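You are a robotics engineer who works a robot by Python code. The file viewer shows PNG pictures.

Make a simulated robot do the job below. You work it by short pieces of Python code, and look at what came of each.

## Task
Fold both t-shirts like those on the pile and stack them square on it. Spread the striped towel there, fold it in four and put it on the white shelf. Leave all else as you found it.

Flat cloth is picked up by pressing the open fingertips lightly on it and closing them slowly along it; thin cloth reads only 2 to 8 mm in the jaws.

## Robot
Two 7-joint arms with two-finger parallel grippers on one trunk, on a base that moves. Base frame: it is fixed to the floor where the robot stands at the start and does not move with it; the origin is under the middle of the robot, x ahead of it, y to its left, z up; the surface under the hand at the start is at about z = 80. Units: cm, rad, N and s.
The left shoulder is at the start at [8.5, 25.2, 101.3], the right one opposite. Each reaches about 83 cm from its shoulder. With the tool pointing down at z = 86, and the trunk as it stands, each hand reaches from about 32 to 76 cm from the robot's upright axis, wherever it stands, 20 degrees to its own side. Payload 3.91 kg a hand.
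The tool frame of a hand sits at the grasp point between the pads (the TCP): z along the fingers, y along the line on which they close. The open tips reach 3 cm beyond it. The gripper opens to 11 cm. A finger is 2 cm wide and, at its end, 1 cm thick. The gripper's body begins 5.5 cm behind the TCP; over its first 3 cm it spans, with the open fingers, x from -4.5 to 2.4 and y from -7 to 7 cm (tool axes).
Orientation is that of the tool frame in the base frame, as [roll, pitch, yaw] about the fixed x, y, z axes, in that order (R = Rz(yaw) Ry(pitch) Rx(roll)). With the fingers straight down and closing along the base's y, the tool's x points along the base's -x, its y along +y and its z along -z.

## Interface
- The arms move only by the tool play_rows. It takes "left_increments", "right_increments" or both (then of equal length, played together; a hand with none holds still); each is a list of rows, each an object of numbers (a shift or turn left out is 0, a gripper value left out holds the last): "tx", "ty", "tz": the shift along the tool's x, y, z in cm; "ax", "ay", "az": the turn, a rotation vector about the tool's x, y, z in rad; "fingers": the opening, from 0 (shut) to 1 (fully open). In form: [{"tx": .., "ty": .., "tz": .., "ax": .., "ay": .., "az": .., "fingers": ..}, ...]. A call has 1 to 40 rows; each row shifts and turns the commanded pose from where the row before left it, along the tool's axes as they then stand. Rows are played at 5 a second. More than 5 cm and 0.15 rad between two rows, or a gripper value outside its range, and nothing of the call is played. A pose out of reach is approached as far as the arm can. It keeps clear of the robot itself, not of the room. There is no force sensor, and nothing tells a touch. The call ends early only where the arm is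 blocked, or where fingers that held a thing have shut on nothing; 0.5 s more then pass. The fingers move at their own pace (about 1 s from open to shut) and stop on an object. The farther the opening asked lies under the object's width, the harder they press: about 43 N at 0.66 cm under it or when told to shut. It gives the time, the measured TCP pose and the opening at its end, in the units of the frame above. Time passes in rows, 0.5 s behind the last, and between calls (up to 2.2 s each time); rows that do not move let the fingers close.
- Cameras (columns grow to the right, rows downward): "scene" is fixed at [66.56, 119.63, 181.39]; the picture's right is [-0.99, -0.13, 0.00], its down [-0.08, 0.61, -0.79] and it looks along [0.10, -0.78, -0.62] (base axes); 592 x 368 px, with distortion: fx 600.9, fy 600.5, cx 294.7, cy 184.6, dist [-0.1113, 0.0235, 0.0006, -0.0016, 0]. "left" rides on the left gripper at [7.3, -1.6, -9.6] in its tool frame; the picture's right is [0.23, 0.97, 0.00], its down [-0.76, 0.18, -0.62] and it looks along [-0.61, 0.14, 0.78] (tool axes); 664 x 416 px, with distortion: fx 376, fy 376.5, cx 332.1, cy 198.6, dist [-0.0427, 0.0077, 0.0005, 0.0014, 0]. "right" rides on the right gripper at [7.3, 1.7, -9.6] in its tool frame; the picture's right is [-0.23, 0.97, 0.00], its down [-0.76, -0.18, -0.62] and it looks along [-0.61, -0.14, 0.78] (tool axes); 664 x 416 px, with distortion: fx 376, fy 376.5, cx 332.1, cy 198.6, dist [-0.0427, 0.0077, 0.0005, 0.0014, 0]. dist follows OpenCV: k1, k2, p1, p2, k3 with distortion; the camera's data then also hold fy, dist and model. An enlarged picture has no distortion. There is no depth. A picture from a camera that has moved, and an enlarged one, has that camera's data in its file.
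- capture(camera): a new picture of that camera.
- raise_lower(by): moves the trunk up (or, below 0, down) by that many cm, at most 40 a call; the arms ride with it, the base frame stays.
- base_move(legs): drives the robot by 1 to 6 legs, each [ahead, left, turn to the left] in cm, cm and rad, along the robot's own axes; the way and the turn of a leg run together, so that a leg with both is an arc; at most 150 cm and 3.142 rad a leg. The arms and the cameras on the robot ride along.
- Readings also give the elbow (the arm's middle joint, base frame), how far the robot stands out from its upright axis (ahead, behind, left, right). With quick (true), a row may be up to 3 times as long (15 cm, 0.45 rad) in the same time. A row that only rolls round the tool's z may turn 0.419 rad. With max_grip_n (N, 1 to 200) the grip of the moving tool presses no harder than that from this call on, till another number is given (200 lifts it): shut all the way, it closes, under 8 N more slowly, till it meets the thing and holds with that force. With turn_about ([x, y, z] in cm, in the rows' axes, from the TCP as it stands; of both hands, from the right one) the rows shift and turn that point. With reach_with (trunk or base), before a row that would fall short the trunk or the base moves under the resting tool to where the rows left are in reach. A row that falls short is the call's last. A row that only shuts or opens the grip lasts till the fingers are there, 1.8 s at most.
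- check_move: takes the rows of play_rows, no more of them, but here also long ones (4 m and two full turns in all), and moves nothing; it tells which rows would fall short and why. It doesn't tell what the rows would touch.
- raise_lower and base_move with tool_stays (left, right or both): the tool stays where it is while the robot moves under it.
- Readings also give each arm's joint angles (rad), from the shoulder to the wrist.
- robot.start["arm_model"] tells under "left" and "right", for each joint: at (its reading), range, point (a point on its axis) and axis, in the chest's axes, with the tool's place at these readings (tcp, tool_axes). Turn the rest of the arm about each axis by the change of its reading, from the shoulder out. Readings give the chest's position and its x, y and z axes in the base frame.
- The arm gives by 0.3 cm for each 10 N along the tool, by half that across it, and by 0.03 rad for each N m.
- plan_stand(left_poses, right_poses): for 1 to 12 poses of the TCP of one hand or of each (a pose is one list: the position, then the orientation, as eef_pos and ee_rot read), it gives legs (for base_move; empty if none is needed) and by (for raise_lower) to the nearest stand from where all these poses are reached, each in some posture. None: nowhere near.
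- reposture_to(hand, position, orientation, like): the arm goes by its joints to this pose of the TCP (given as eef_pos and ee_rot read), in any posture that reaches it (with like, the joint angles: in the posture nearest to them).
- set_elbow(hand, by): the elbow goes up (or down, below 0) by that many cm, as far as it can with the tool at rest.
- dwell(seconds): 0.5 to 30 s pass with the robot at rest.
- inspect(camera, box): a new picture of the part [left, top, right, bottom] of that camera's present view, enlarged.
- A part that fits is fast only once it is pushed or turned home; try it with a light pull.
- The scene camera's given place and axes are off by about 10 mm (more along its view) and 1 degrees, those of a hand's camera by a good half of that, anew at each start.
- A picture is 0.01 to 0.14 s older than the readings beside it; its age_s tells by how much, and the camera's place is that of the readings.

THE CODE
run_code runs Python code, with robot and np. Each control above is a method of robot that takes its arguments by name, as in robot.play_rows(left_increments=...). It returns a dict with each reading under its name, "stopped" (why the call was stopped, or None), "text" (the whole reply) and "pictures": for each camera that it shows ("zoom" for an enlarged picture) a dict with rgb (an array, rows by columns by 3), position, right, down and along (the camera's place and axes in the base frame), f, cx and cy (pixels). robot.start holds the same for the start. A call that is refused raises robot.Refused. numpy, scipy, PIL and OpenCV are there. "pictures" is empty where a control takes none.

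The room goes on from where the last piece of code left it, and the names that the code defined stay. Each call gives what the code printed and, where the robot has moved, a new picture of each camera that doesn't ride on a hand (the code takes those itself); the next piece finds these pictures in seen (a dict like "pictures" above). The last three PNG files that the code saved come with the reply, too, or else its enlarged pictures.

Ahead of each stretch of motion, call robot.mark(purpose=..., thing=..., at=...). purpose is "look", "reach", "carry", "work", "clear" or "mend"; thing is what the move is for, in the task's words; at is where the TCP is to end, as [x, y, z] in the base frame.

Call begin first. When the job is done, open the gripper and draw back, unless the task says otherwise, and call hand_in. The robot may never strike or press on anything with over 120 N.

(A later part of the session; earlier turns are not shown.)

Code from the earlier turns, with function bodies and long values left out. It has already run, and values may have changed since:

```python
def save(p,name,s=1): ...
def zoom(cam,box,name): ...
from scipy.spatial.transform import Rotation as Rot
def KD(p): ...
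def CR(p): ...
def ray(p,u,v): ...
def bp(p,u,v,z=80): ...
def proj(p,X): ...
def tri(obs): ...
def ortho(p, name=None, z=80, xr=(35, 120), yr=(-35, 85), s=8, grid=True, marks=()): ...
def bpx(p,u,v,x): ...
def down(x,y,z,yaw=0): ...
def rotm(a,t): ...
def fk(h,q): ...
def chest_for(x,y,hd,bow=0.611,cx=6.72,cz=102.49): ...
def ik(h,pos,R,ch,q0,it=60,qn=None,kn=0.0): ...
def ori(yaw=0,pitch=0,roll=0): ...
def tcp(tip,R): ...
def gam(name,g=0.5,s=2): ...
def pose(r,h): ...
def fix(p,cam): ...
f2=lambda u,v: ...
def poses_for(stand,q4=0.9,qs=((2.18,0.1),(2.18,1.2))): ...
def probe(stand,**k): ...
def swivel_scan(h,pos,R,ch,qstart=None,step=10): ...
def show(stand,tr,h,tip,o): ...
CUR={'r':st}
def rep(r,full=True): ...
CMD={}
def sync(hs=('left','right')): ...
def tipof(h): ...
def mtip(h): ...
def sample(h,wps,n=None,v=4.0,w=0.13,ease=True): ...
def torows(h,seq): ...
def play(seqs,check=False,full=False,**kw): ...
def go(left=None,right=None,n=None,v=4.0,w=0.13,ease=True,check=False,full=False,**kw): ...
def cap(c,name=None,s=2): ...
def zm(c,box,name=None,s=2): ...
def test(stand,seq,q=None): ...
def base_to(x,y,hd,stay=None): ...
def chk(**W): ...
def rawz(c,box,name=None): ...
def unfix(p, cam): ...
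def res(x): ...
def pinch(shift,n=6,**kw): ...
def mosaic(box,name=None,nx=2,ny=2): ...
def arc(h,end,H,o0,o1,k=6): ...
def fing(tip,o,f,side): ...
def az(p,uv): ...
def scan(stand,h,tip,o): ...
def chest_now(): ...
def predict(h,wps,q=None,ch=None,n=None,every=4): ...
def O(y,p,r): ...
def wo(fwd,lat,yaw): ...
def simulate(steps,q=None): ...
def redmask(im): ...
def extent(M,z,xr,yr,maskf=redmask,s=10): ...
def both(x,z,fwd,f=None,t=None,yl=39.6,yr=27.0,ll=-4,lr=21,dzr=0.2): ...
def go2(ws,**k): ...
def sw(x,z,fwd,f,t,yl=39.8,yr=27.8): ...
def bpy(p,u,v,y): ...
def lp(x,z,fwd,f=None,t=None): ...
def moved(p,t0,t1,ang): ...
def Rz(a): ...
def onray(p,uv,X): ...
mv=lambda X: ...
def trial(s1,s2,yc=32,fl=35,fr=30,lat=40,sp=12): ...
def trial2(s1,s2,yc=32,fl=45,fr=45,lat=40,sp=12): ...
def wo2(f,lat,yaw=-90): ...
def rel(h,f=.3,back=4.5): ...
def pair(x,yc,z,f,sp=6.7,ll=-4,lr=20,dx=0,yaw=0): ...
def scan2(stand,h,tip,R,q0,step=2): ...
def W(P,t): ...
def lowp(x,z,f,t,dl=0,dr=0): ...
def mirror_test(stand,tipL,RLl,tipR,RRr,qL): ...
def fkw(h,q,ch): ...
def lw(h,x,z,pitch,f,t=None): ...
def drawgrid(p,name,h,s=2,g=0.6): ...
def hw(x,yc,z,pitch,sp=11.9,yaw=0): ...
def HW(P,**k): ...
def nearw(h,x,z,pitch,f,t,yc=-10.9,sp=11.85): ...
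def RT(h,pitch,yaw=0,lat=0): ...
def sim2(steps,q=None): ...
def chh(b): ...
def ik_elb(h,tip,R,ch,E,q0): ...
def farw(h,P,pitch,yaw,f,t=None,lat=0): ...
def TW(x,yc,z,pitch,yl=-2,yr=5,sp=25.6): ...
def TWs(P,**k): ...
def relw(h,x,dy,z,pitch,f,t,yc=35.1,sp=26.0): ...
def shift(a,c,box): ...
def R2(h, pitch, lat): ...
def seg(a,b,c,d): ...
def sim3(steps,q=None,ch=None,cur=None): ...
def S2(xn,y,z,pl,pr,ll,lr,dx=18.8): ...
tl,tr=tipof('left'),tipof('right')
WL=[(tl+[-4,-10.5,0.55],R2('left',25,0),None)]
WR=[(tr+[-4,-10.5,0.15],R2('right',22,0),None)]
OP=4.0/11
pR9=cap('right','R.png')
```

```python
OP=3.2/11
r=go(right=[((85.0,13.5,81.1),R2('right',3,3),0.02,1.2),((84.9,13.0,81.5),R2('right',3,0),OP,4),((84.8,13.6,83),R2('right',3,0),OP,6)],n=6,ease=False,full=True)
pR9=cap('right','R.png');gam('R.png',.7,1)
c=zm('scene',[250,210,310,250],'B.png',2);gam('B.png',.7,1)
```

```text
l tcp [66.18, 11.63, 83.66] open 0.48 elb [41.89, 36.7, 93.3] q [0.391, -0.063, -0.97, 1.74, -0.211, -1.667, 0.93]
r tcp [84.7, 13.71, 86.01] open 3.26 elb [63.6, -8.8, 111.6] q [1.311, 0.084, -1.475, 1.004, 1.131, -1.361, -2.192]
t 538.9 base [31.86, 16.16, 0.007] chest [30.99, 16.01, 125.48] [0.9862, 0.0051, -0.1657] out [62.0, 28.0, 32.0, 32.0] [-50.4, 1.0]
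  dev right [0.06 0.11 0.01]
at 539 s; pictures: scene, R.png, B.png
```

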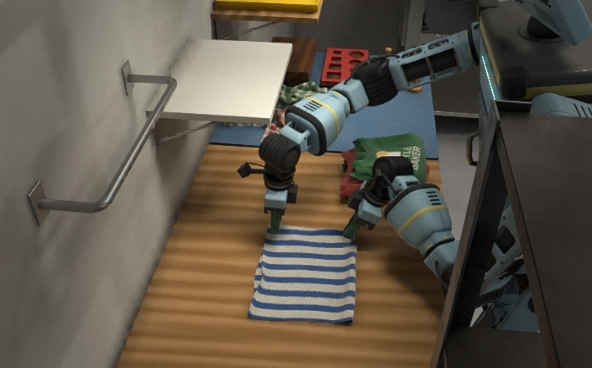

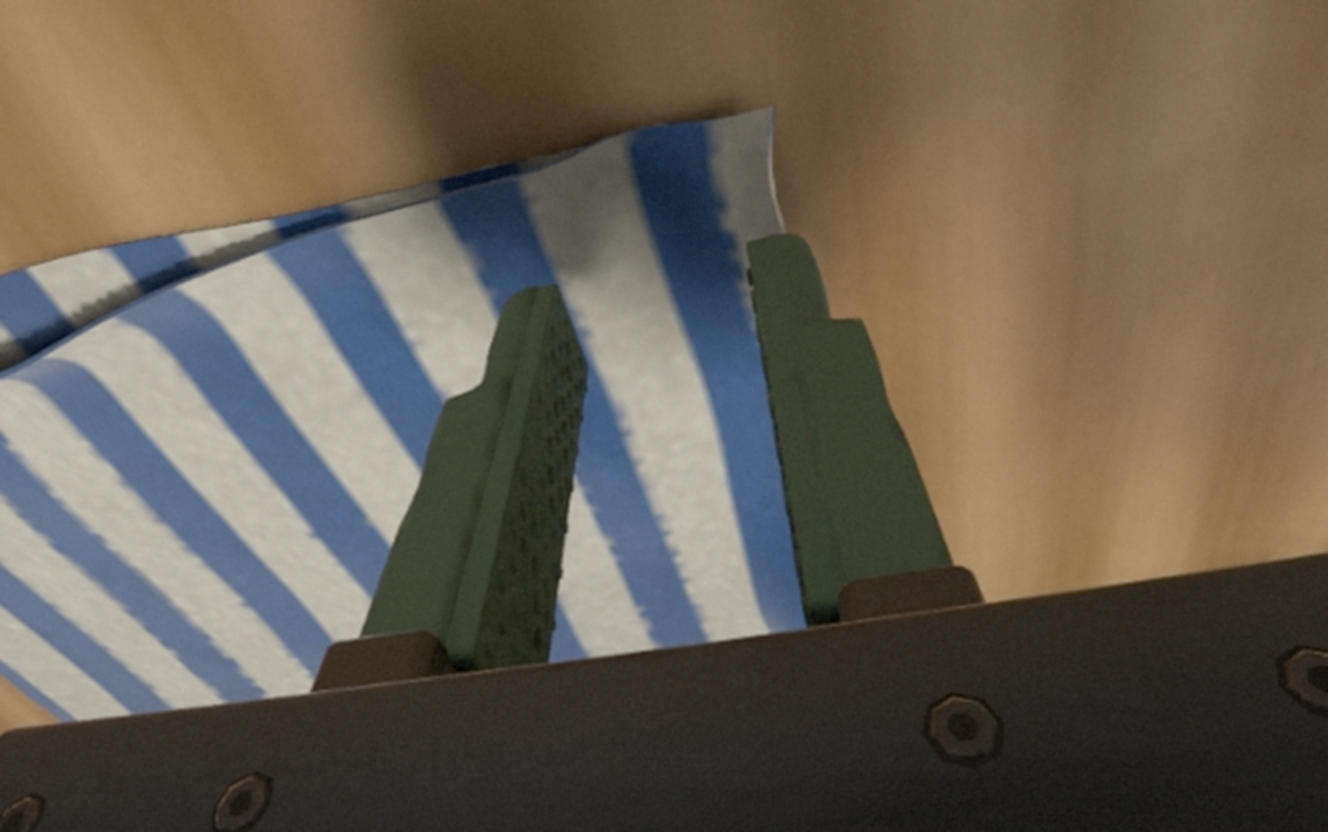

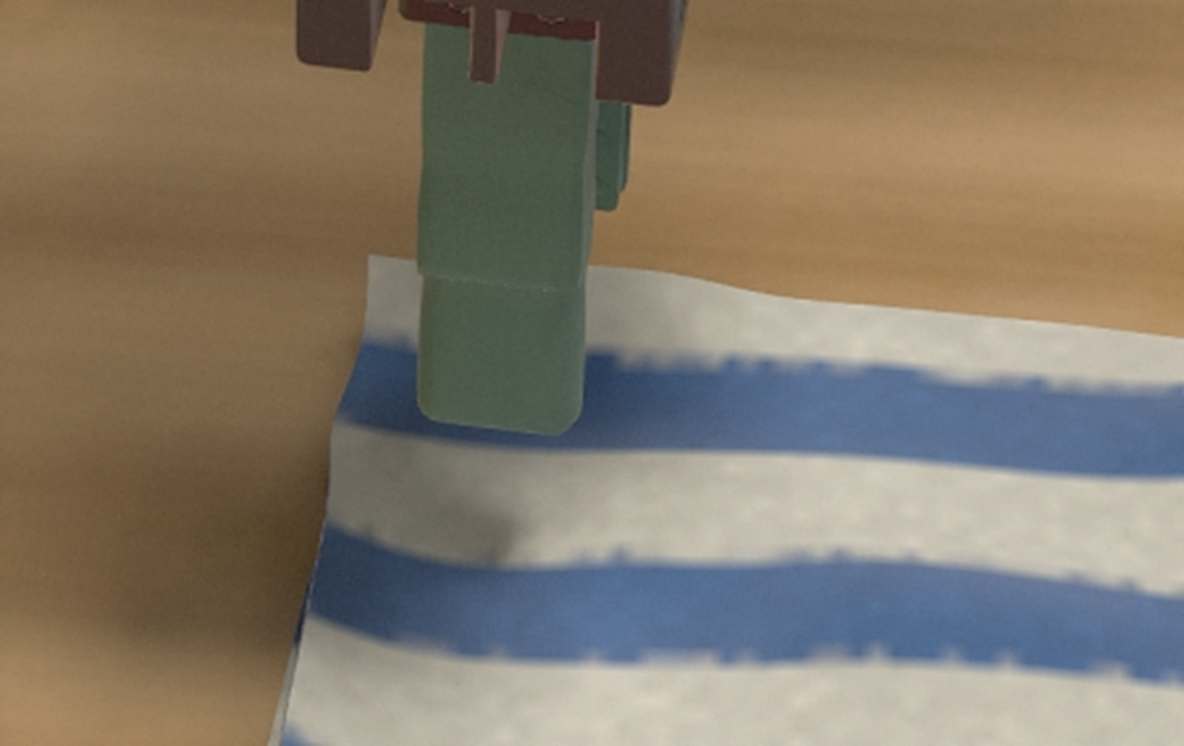

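```python
print(tri([(pR9,*f2(773,107)),(c,*f2(369,255))]))
r=go(right=[((84.5,14.15,81.3),R2('right',2,0),None),((84.5,14.2,80.25),R2('right',2,0),None)],n=4,full=True)
r=pinch({'right':[0,1.2,0.]},n=8)
pR9=cap('right','R.png');gam('R.png',.7,1)
c=zm('scene',[250,210,310,250],'B.png',2);gam('B.png',.7,1)
```

```text
(array([87.03, 10.89, 80.85]), [0.0858161235839141, 0.08581612358392253])
l tcp [66.17, 11.63, 83.68] open 0.48 elb [41.89, 36.7, 93.3] q [0.391, -0.063, -0.97, 1.738, -0.211, -1.667, 0.93]
r tcp [84.4, 14.29, 83.44] open 3.26 elb [63.11, -7.21, 110.49] q [1.272, 0.037, -1.477, 0.902, 1.127, -1.318, -2.238]
t 540.0 base [31.86, 16.16, 0.007] chest [30.95, 16.01, 125.49] [0.9863, 0.0051, -0.165] out [62.0, 28.0, 32.0, 31.0] [-50.4, 1.0]
  dev right [0.   0.09 0.19]
l tcp [66.15, 11.62, 83.65] open 0.48 elb [41.89, 36.7, 93.3] 
r tcp [84.41, 15.46, 83.44] open 0.0 elb [63.0, -5.8, 110.61] 
  dev right [0.01 0.06 0.19]
at 543 s; pictures: scene, R.png, B.png
```

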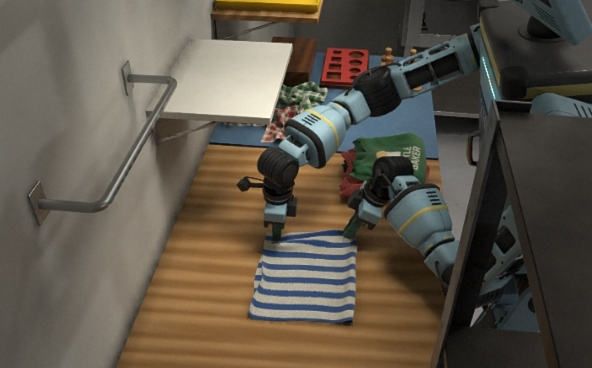

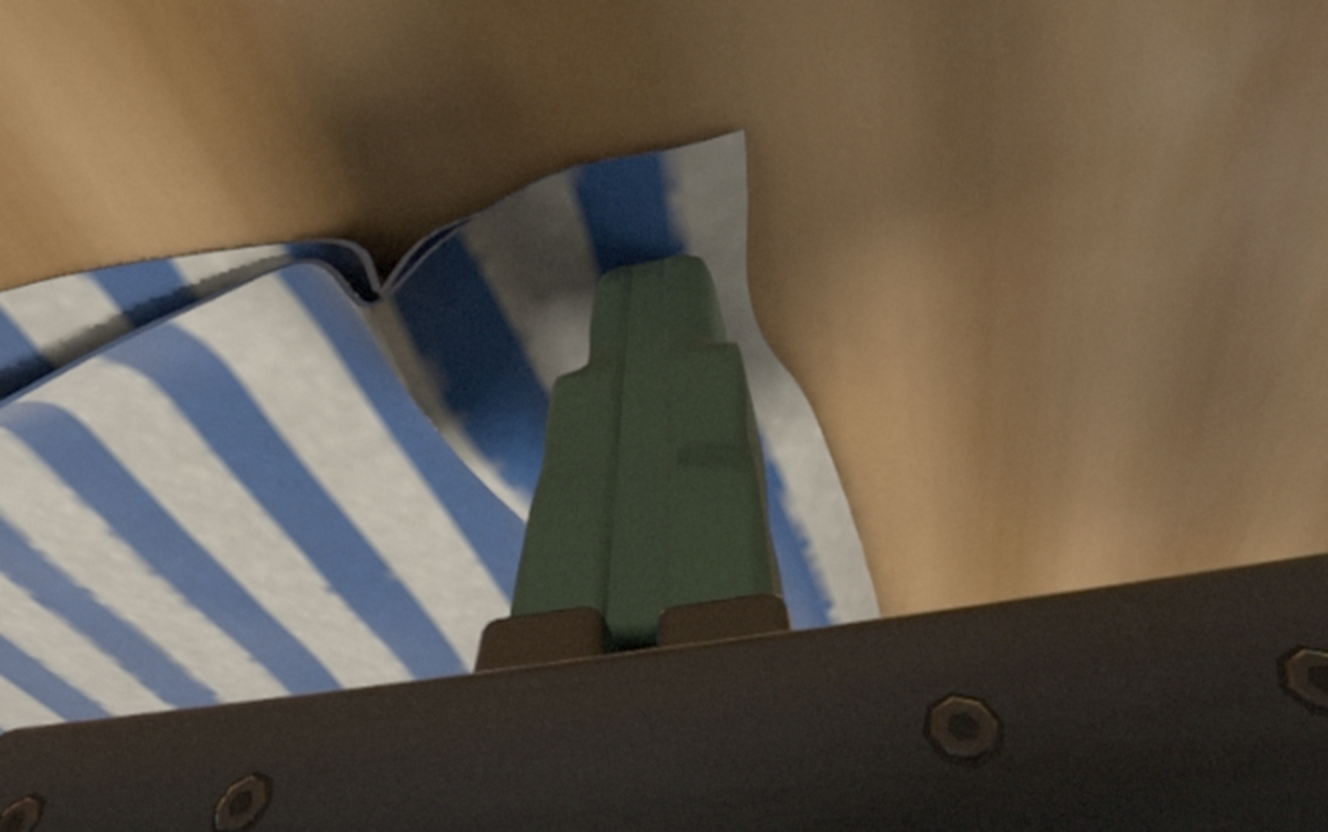

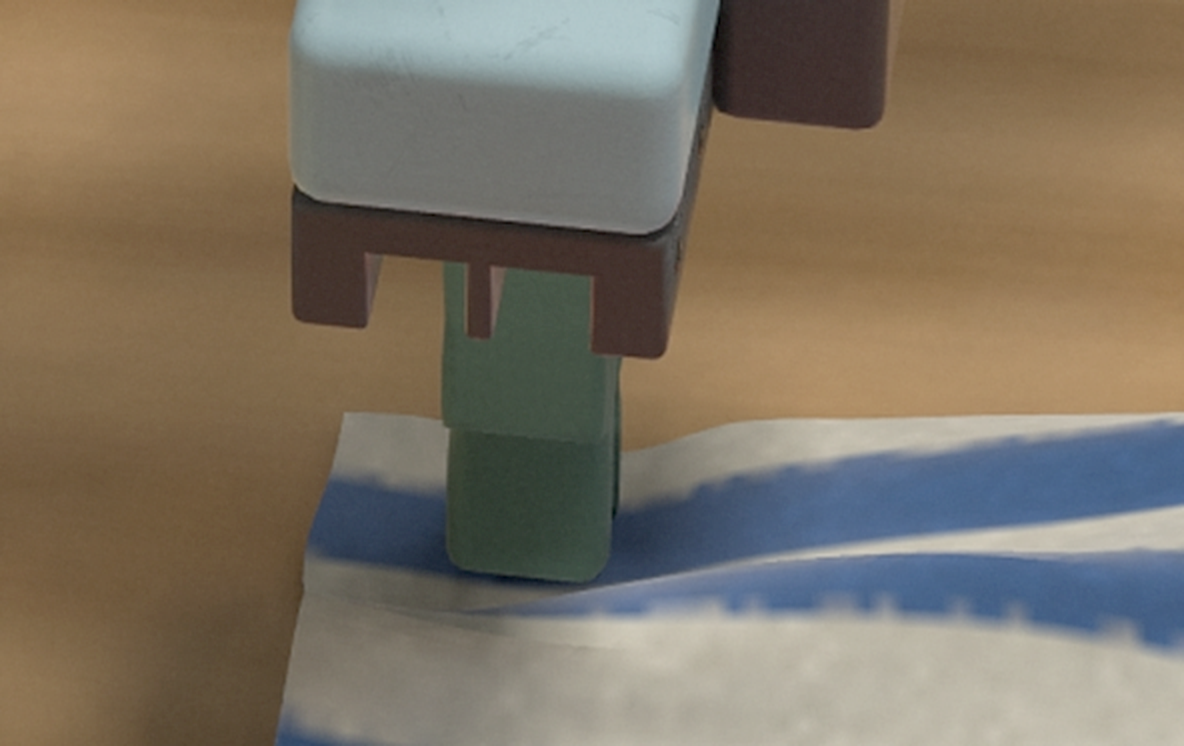

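```python
OP=5.0/11
r=go(right=[((84.6,12.3,80.33),None,0.,4),((84.6,12.4,81.4),None,0.,5.2),((84.6,14.3,82.4),R2('right',2,0),OP,8.5)],n=9,ease=False,full=True)
pR9=cap('right','R.png');gam('R.png',.7,1)
c=zm('scene',[240,205,320,265],'B.png',2);gam('B.png',.7,1)
print(Rot.from_matrix(CMD['right'][1].T@pose(CUR['r'],'right')[1]).as_rotvec(degrees=True))
```

```text
l tcp [66.18, 11.64, 83.65] open 0.48 elb [41.89, 36.7, 93.3] q [0.393, -0.063, -0.97, 1.742, -0.211, -1.669, 0.93]
r tcp [84.52, 14.37, 85.47] open 5.02 elb [63.6, -7.8, 111.49] q [1.312, 0.054, -1.487, 0.956, 1.152, -1.354, -2.208]
t 544.9 base [31.86, 16.16, 0.007] chest [31.03, 16.02, 125.44] [0.9858, 0.005, -0.1676] out [62.0, 28.0, 32.0, 31.0] [-50.4, 1.0]
[-0.2   0.23 -0.11]
at 545 s; pictures: scene, R.png, B.png
```

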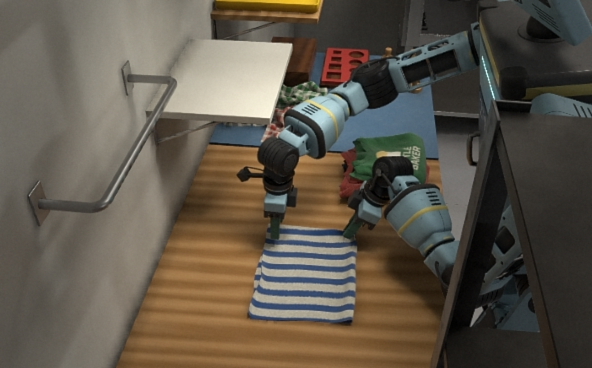

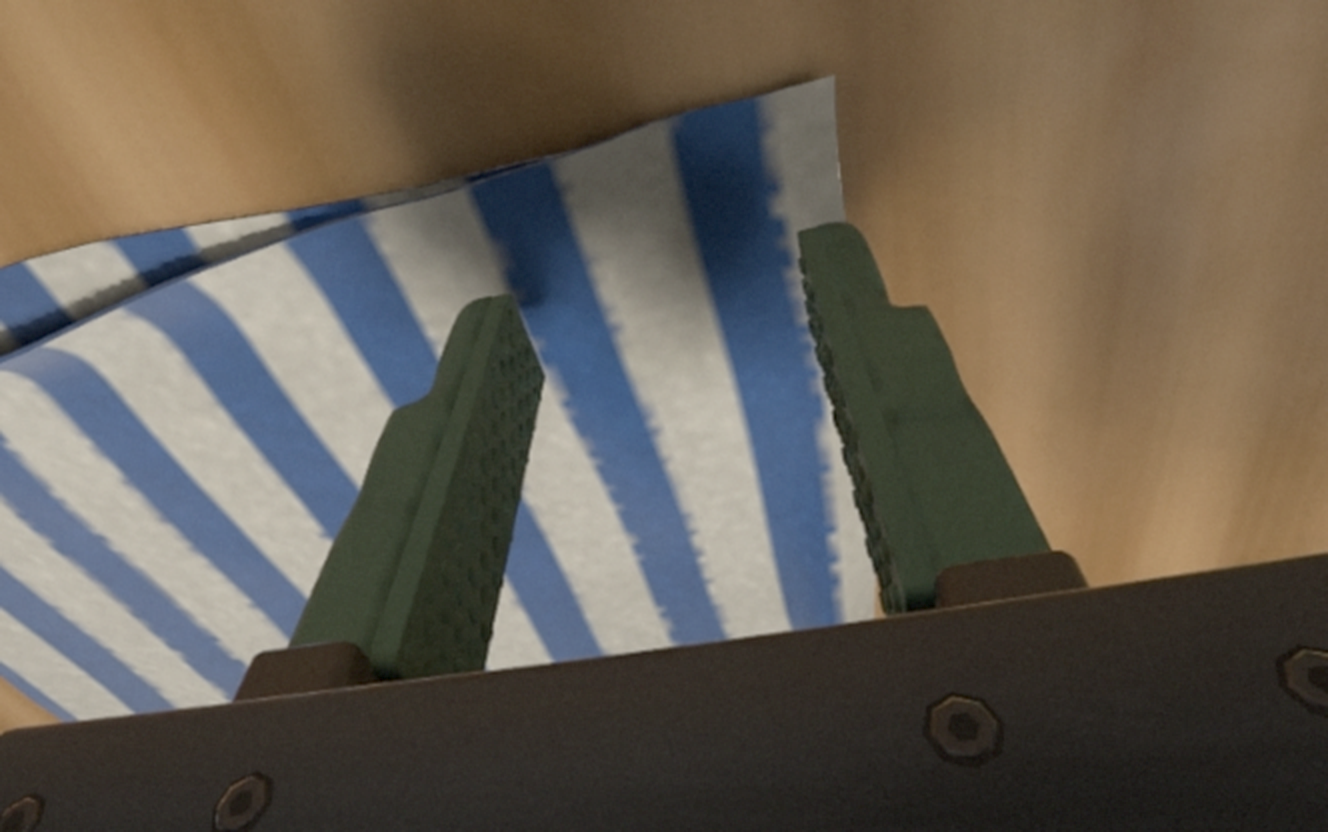

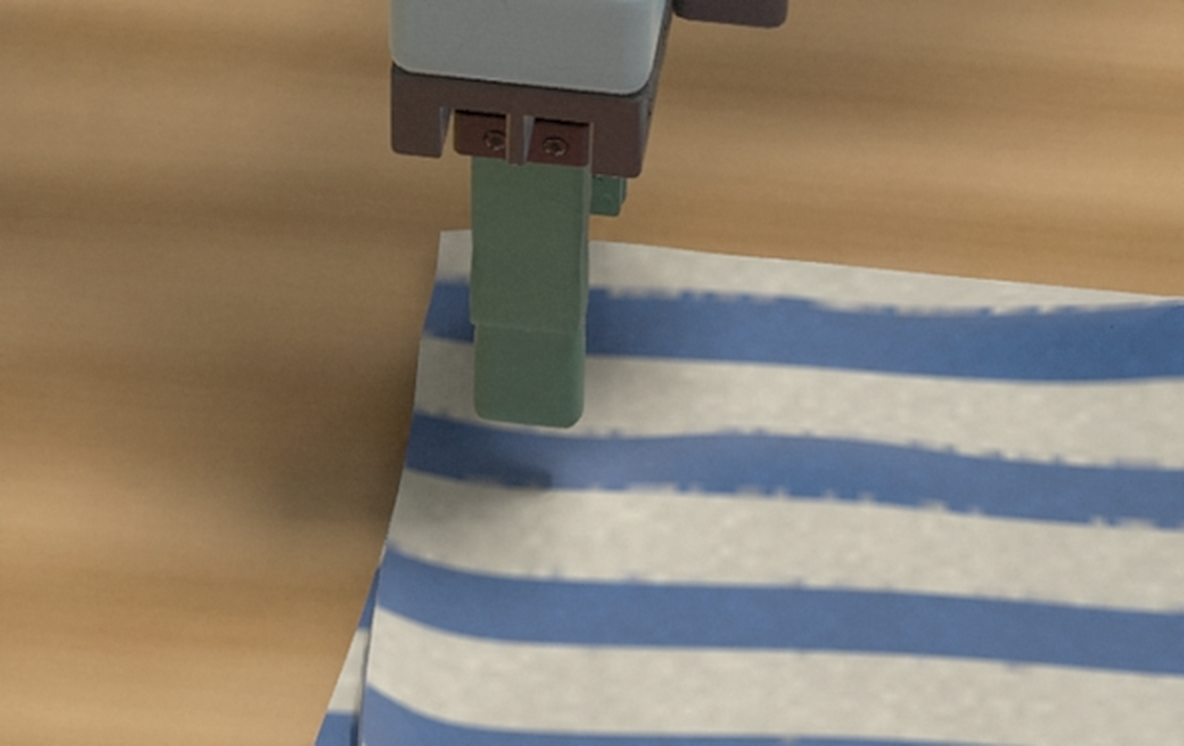

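```python
r=go(right=[((84.6,14.1,81.0),R2('right',2,-0.7),None),((84.6,14.1,80.0),R2('right',2,-0.7),None)],n=4,full=True)
r=go(right=[((84.6,14.6,80.0),None,2.8/11)],n=6,ease=False)
pR9=cap('right','R.png');gam('R.png',.7,1)
```

```text
l tcp [66.13, 11.61, 83.64] open 0.48 elb [41.89, 36.7, 93.3] q [0.391, -0.063, -0.97, 1.74, -0.211, -1.667, 0.93]
r tcp [84.56, 14.21, 83.41] open 4.99 elb [63.2, -6.88, 110.7] q [1.283, 0.024, -1.492, 0.88, 1.14, -1.321, -2.246]
t 546.1 base [31.86, 16.16, 0.007] chest [30.95, 15.99, 125.46] [0.9861, 0.005, -0.1661] out [62.0, 28.0, 32.0, 31.0] [-50.4, 1.0]
  dev right [0.06 0.07 0.41]
l tcp [66.13, 11.62, 83.65] open 0.48 elb [41.89, 36.7, 93.3] 
r tcp [84.57, 14.72, 83.43] open 2.75 elb [63.2, -6.32, 110.68] 
  dev right [0.07 0.08 0.43]
at 549 s; pictures: scene, R.png
```

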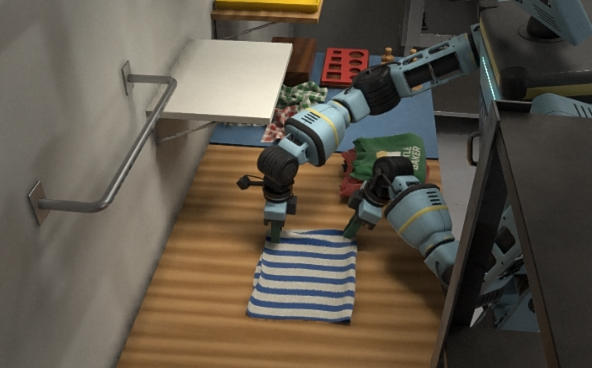

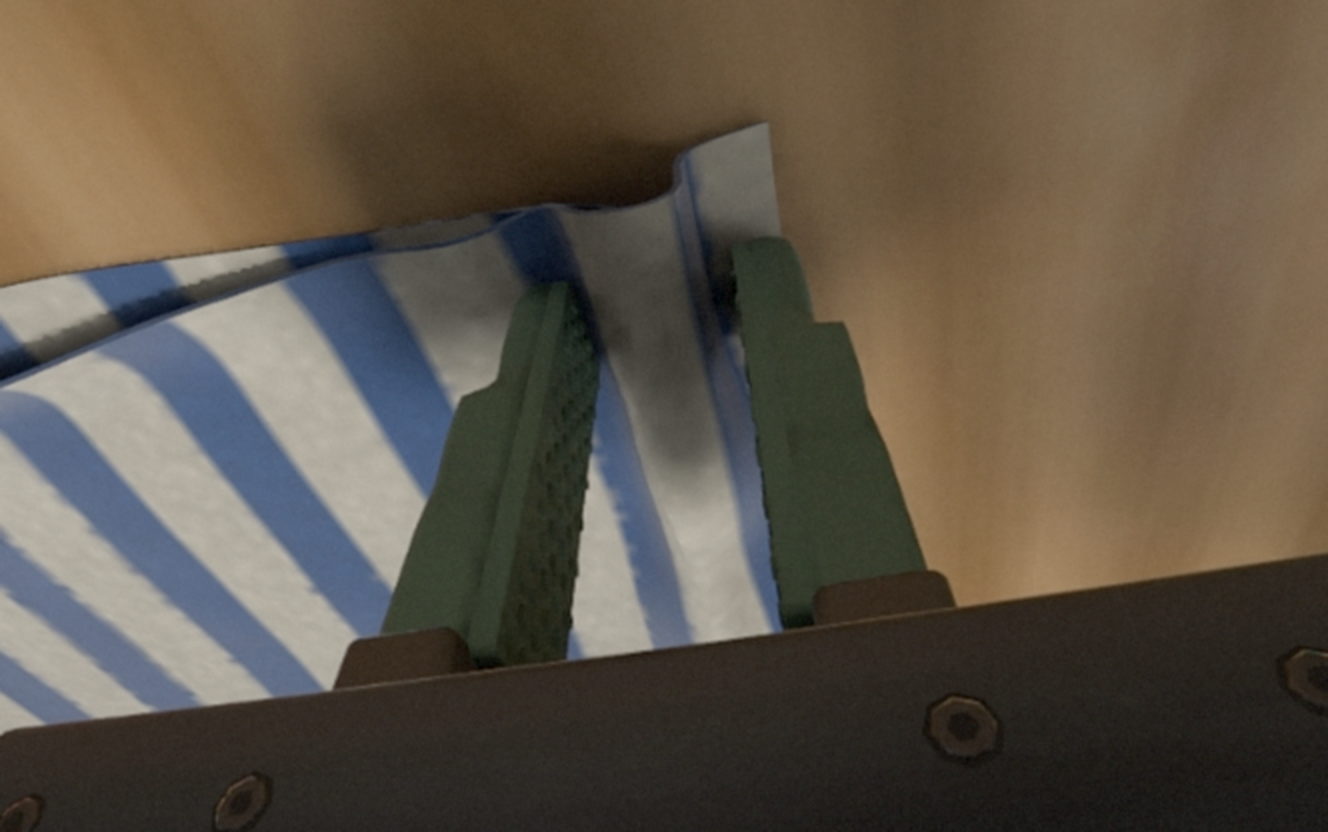

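```python
r=pinch({'right':[0,1.0,0.25]},n=6)
pR9=cap('right','R.png');gam('R.png',.7,1)
M=mosaic([220,190,400,345],'S.png',2,2)
```

```text
l tcp [66.17, 11.62, 83.65] open 0.48 elb [41.89, 36.7, 93.3] 
r tcp [84.53, 15.66, 83.51] open 0.79 elb [63.09, -5.01, 110.89] 
  dev right [0.03 0.02 0.26]
at 551 s; pictures: scene, R.png, S.png
```

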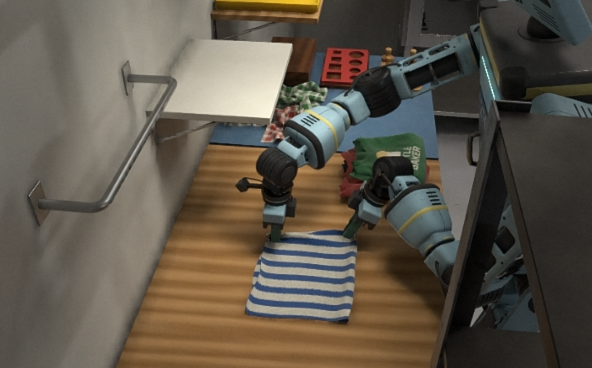

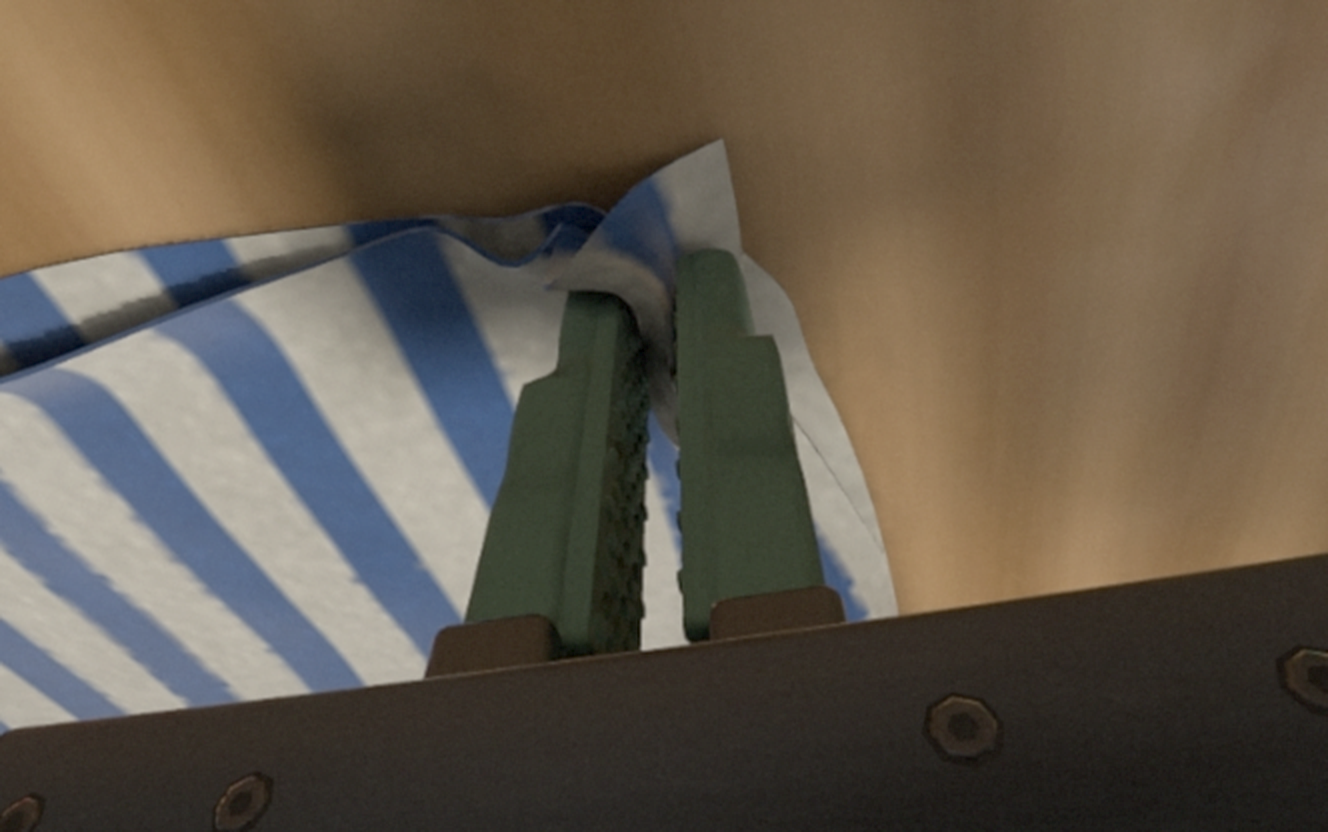

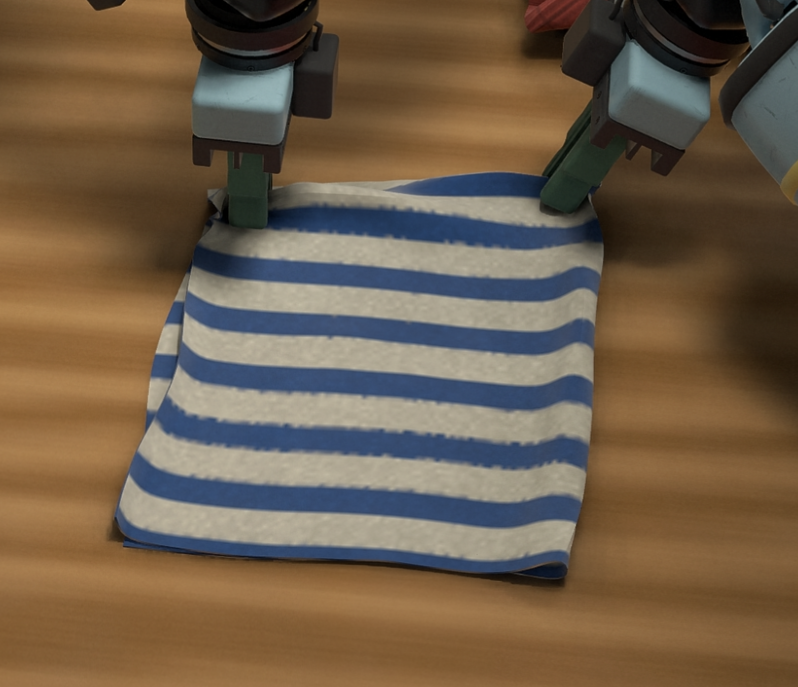

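```python
print([bp(M,u,v,z).round(2) for u,v,z in((124,546,80.25),(566,578,80.6),(500,574,80.3),(300,561,80.3),(603,250,81),(590,420,81),(150,400,80.25))],tipof('left'),tipof('right'))
robot.mark(purpose='work',thing='striped towel',at=[75,33,85])
WR=[((84.6,17.3,84.3),R2('right',9,2),None,3),((84.7,21.5,86.8),R2('right',17,5),None,6),((84.9,26.5,86.3),R2('right',25,9),None,9),((85,30,84.2),R2('right',30,12),None,11.5)]
WL=[((67.4,13.5,86),R2('left',26,0),None,3),((67.6,19.5,89.3),R2('left',27,-4),None,6),((67.8,27,89),R2('left',27,-10),None,9),((68,32.5,85.7),R2('left',27,-16),None,11.5)]
_=sim3([{'left':WL[i],'right':WR[i]} for i in range(4)]+[{'left':((68,35.2,82.4),R2('left',25,-20)),'right':((85,32,82.2),R2('right',30,12))},{'right':((85,38.5,81.8),R2('right',38,24))}])
```

```text
[array([86.85, 39.22, 80.25]), array([65.45, 38.69, 80.6 ]), array([68.61, 38.62, 80.3 ]), array([78.25, 39.07, 80.3 ]), array([64.7 , 16.55, 81.  ]), array([64.81, 28.89, 81.  ]), array([87.29, 29.74, 80.25])] [67.3  11.55 80.93] [84.6  15.6  80.25]
l [67.4 13.5 86. ] elb [43. 37. 93.] max [43. 37.] wr [ 58.  14. 106.] q [ 0.41 -0.04 -0.95  1.91 -0.2  -1.81  0.88] 
r [84.6 17.3 84.3] elb [ 64.  -8. 112.] max [64. -6.] wr [ 81.  17. 106.] q [ 1.32  0.07 -1.5   1.1   1.05 -1.31 -2.07] 
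   gap arm 17.1 hands 19.4
l [67.6 19.5 89.3] elb [42. 42. 93.] max [43. 42.] wr [ 58.  21. 109.] q [ 0.38  0.09 -0.82  2.14 -0.09 -1.85  0.82] 
r [84.7 21.5 86.8] elb [ 64.  -7. 112.] max [64. -7.] wr [ 78.  20. 108.] q [ 1.34  0.04 -1.51  1.19  0.93 -1.27 -1.91] 
   gap arm 16.9 hands 17.0
l [67.8 27.  89. ] elb [38. 49. 93.] max [41. 49.] wr [ 58.  30. 108.] q [ 0.27  0.28 -0.6   2.29  0.13 -1.72  0.76] 
r [84.9 26.5 86.3] elb [ 63.  -4. 111.] max [64. -4.] wr [ 76.  23. 106.] q [ 1.3  -0.05 -1.55  1.16  0.76 -1.17 -1.76] 
   gap arm 15.7 hands 15.2
l [68.  32.5 85.7] elb [34. 54. 94.] max [38. 54.] wr [ 58.  38. 105.] q [ 0.12  0.44 -0.41  2.26  0.34 -1.46  0.69] 
r [85.  30.  84.2] elb [ 62.  -1. 110.] max [63. -1.] wr [ 74.  26. 103.] q [ 1.25 -0.14 -1.59  1.05  0.63 -1.07 -1.67] 
   gap arm 15.7 hands 15.2
l [68.  35.2 82.4] elb [32. 56. 95.] max [34. 56.] wr [ 59.  42. 101.] q [ 0.05  0.5  -0.32  2.17  0.5  -1.3   0.62] 
r [85.  32.  82.2] elb [ 60.   2. 109.] max [62.  2.] wr [ 74.  28. 101.] q [ 1.22 -0.23 -1.6   0.89  0.62 -1.   -1.7 ] 
   gap arm 16.4 hands 15.6
l [68.  35.2 82.4] elb [32. 56. 95.] max [32. 56.] wr [ 59.  42. 101.] q [ 0.05  0.5  -0.32  2.17  0.5  -1.3   0.62] 
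r [85.  38.5 81.8] elb [ 58.   6. 108.] max [60.  6.] wr [71. 31. 98.] q [ 1.14 -0.38 -1.62  0.69  0.37 -0.75 -1.44] 
   gap arm 12.3 hands 11.9
at 551 s; pictures: none, as the robot has not moved
```

```python
WL=[((67.4,13.5,86),R2('left',26,0),None,3),((67.6,19.5,89.3),R2('left',27,0),None,6),((67.8,27,89),R2('left',28,0),None,9),((68,32.3,85.7),R2('left',28,-3),None,11.5)]
r=go(left=WL,right=WR,n=14,full=True)
pL9=cap('left','L.png');pR9=cap('right','R.png');gam('L.png',.7,1);gam('R.png',.7,1)
M=mosaic([220,190,400,345],'S.png',2,2)
```

```text
l tcp [66.8, 32.52, 88.37] open 0.48 elb [36.59, 52.99, 94.1] q [0.208, 0.408, -0.574, 2.255, 0.105, -1.623, 0.716]
r tcp [83.42, 29.65, 86.8] open 0.77 elb [61.81, -1.3, 109.9] q [1.255, -0.143, -1.592, 1.051, 0.632, -1.063, -1.663]
t 553.8 base [31.86, 16.16, 0.007] chest [30.99, 16.04, 125.46] [0.986, 0.005, -0.1666] out [55.0, 28.0, 45.0, 31.0] [-50.4, 1.0]
  dev left [0.21 0.08 0.02]
  dev right [-0.08  0.19  0.06]
at 554 s; pictures: scene, L.png, R.png, S.png
```

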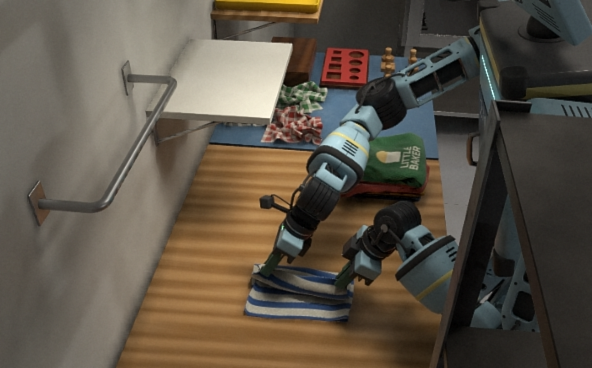

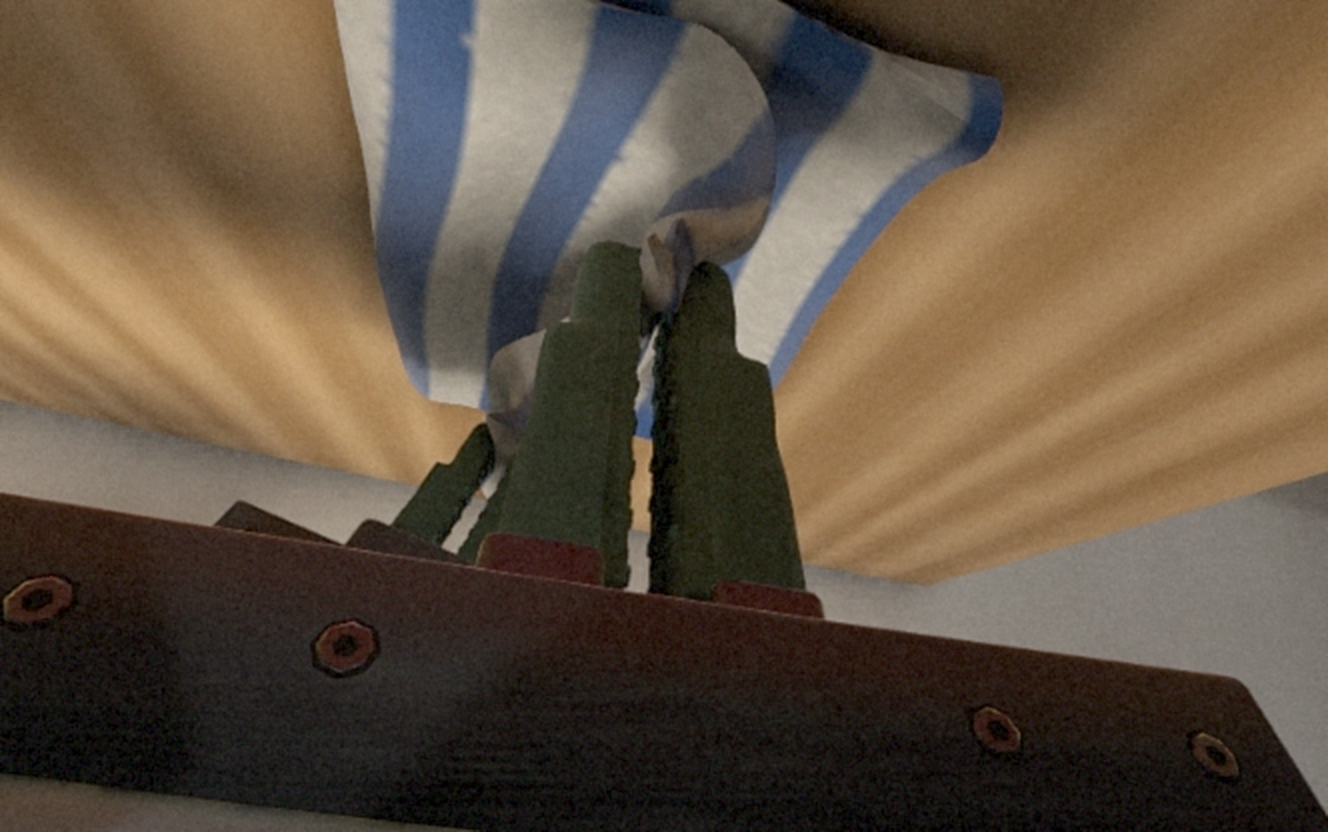

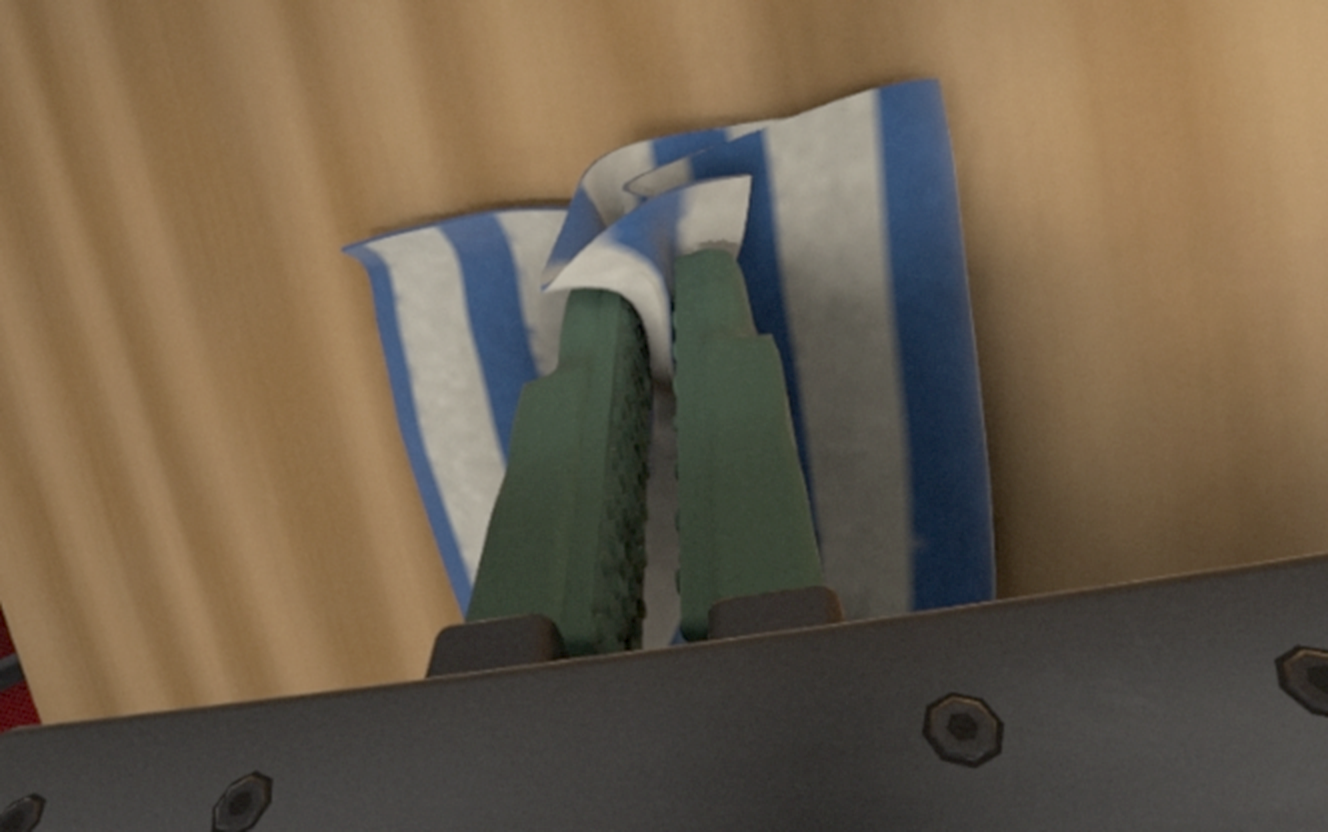

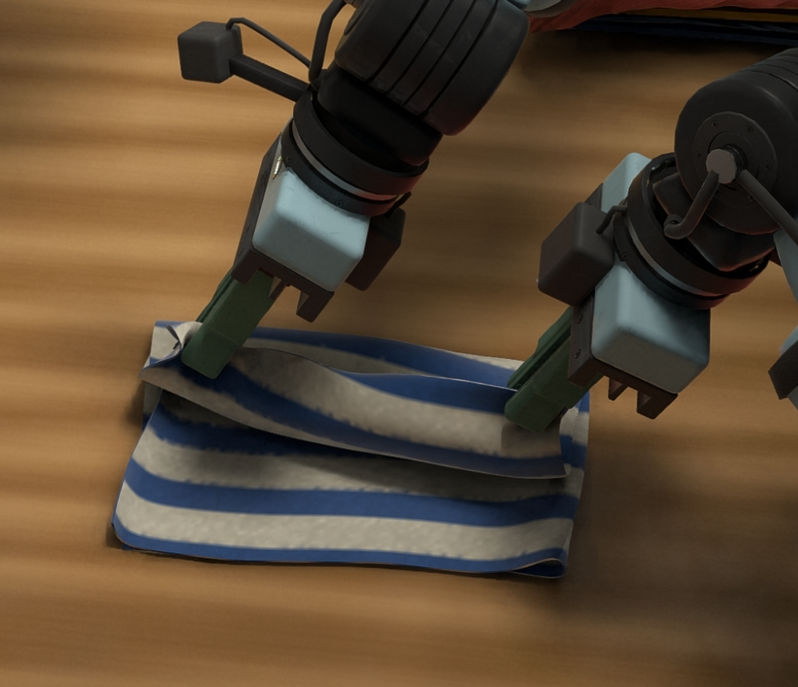

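```python
print('spine R cam',[bp(pR9,*f2(u,v),81.0).round(2) for u,v in((938,80),(965,250),(993,480),(995,598))])
print('spine L cam',[bp(pL9,*f2(u,v),81.0).round(2) for u,v in((335,2),(365,160),(385,320),(420,392))])
print('spine S',[bp(M,u,v,81.3).round(2) for u,v in((156,321),(350,335),(500,358),(589,400))])
print('left edge',[bp(pL9,*f2(u,v),z).round(2) for u,v,z in((1000,85,81),(940,180,80.4),(780,390,80.4))],[bp(pR9,*f2(u,v),z).round(2) for u,v,z in((343,250,81.5),(400,420,80.4),(465,610,80.4))])
```

```text
spine R cam [array([87.98, 24.66, 81.  ]), array([84.65, 24.64, 81.  ]), array([79.88, 24.75, 81.  ]), array([77.26, 25.03, 81.  ])]
spine L cam [array([67.83, 24.77, 81.  ]), array([72.91, 24.59, 81.  ]), array([82.58, 23.79, 81.  ]), array([89.53, 24.46, 81.  ])]
spine S [array([87.76, 25.19, 81.3 ]), array([77.54, 24.88, 81.3 ]), array([69.64, 25.5 , 81.3 ]), array([64.93, 27.81, 81.3 ])]
left edge [array([65.18, 37.9 , 81.  ]), array([68.58, 38.58, 80.4 ]), array([81.48, 39.18, 80.4 ])] [array([87.73, 39.15, 81.5 ]), array([83.06, 39.61, 80.4 ]), array([77.36, 39.03, 80.4 ])]
at 554 s; pictures: none, as the robot has not moved
```

```python
def trail(h,P,pitch,lat,f,t):
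    R=R2(h,pitch,lat);side=-1 if R[1,1]>0 else 1   # finger on the -y side
    return (fing(P,R,f,side),R,f,t)
WL=[trail('left',(68.1,34.3,84),28,-3,0.,2),trail('left',(68.1,35.3,83),28,-3,0.,4)]
WR=[trail('right',(85,31.4,83.2),30,12,0.,2),trail('right',(85,32.3,82.5),30,12,0.,4)]
r=go(left=WL,right=WR,n=5,full=True)
pL9=cap('left','L.png');pR9=cap('right','R.png');gam('L.png',.7,1);gam('R.png',.7,1)
M=mosaic([235,240,375,335],'S.png',2,2)
```

```text
l tcp [66.83, 35.5, 85.55] open 0.48 elb [34.8, 55.61, 95.01] q [0.148, 0.492, -0.531, 2.21, 0.148, -1.489, 0.712]
r tcp [83.45, 31.8, 85.05] open 0.77 elb [60.6, 1.79, 109.49] q [1.225, -0.241, -1.6, 0.887, 0.627, -1.004, -1.691]
t 555.4 base [31.86, 16.16, 0.007] chest [31.03, 16.0, 125.43] [0.9858, 0.0051, -0.1679] out [55.0, 28.0, 48.0, 32.0] [-50.4, 1.0]
  dev left [ 0.14  0.06 -0.1 ]
at 555 s; pictures: scene, L.png, R.png, S.png
```

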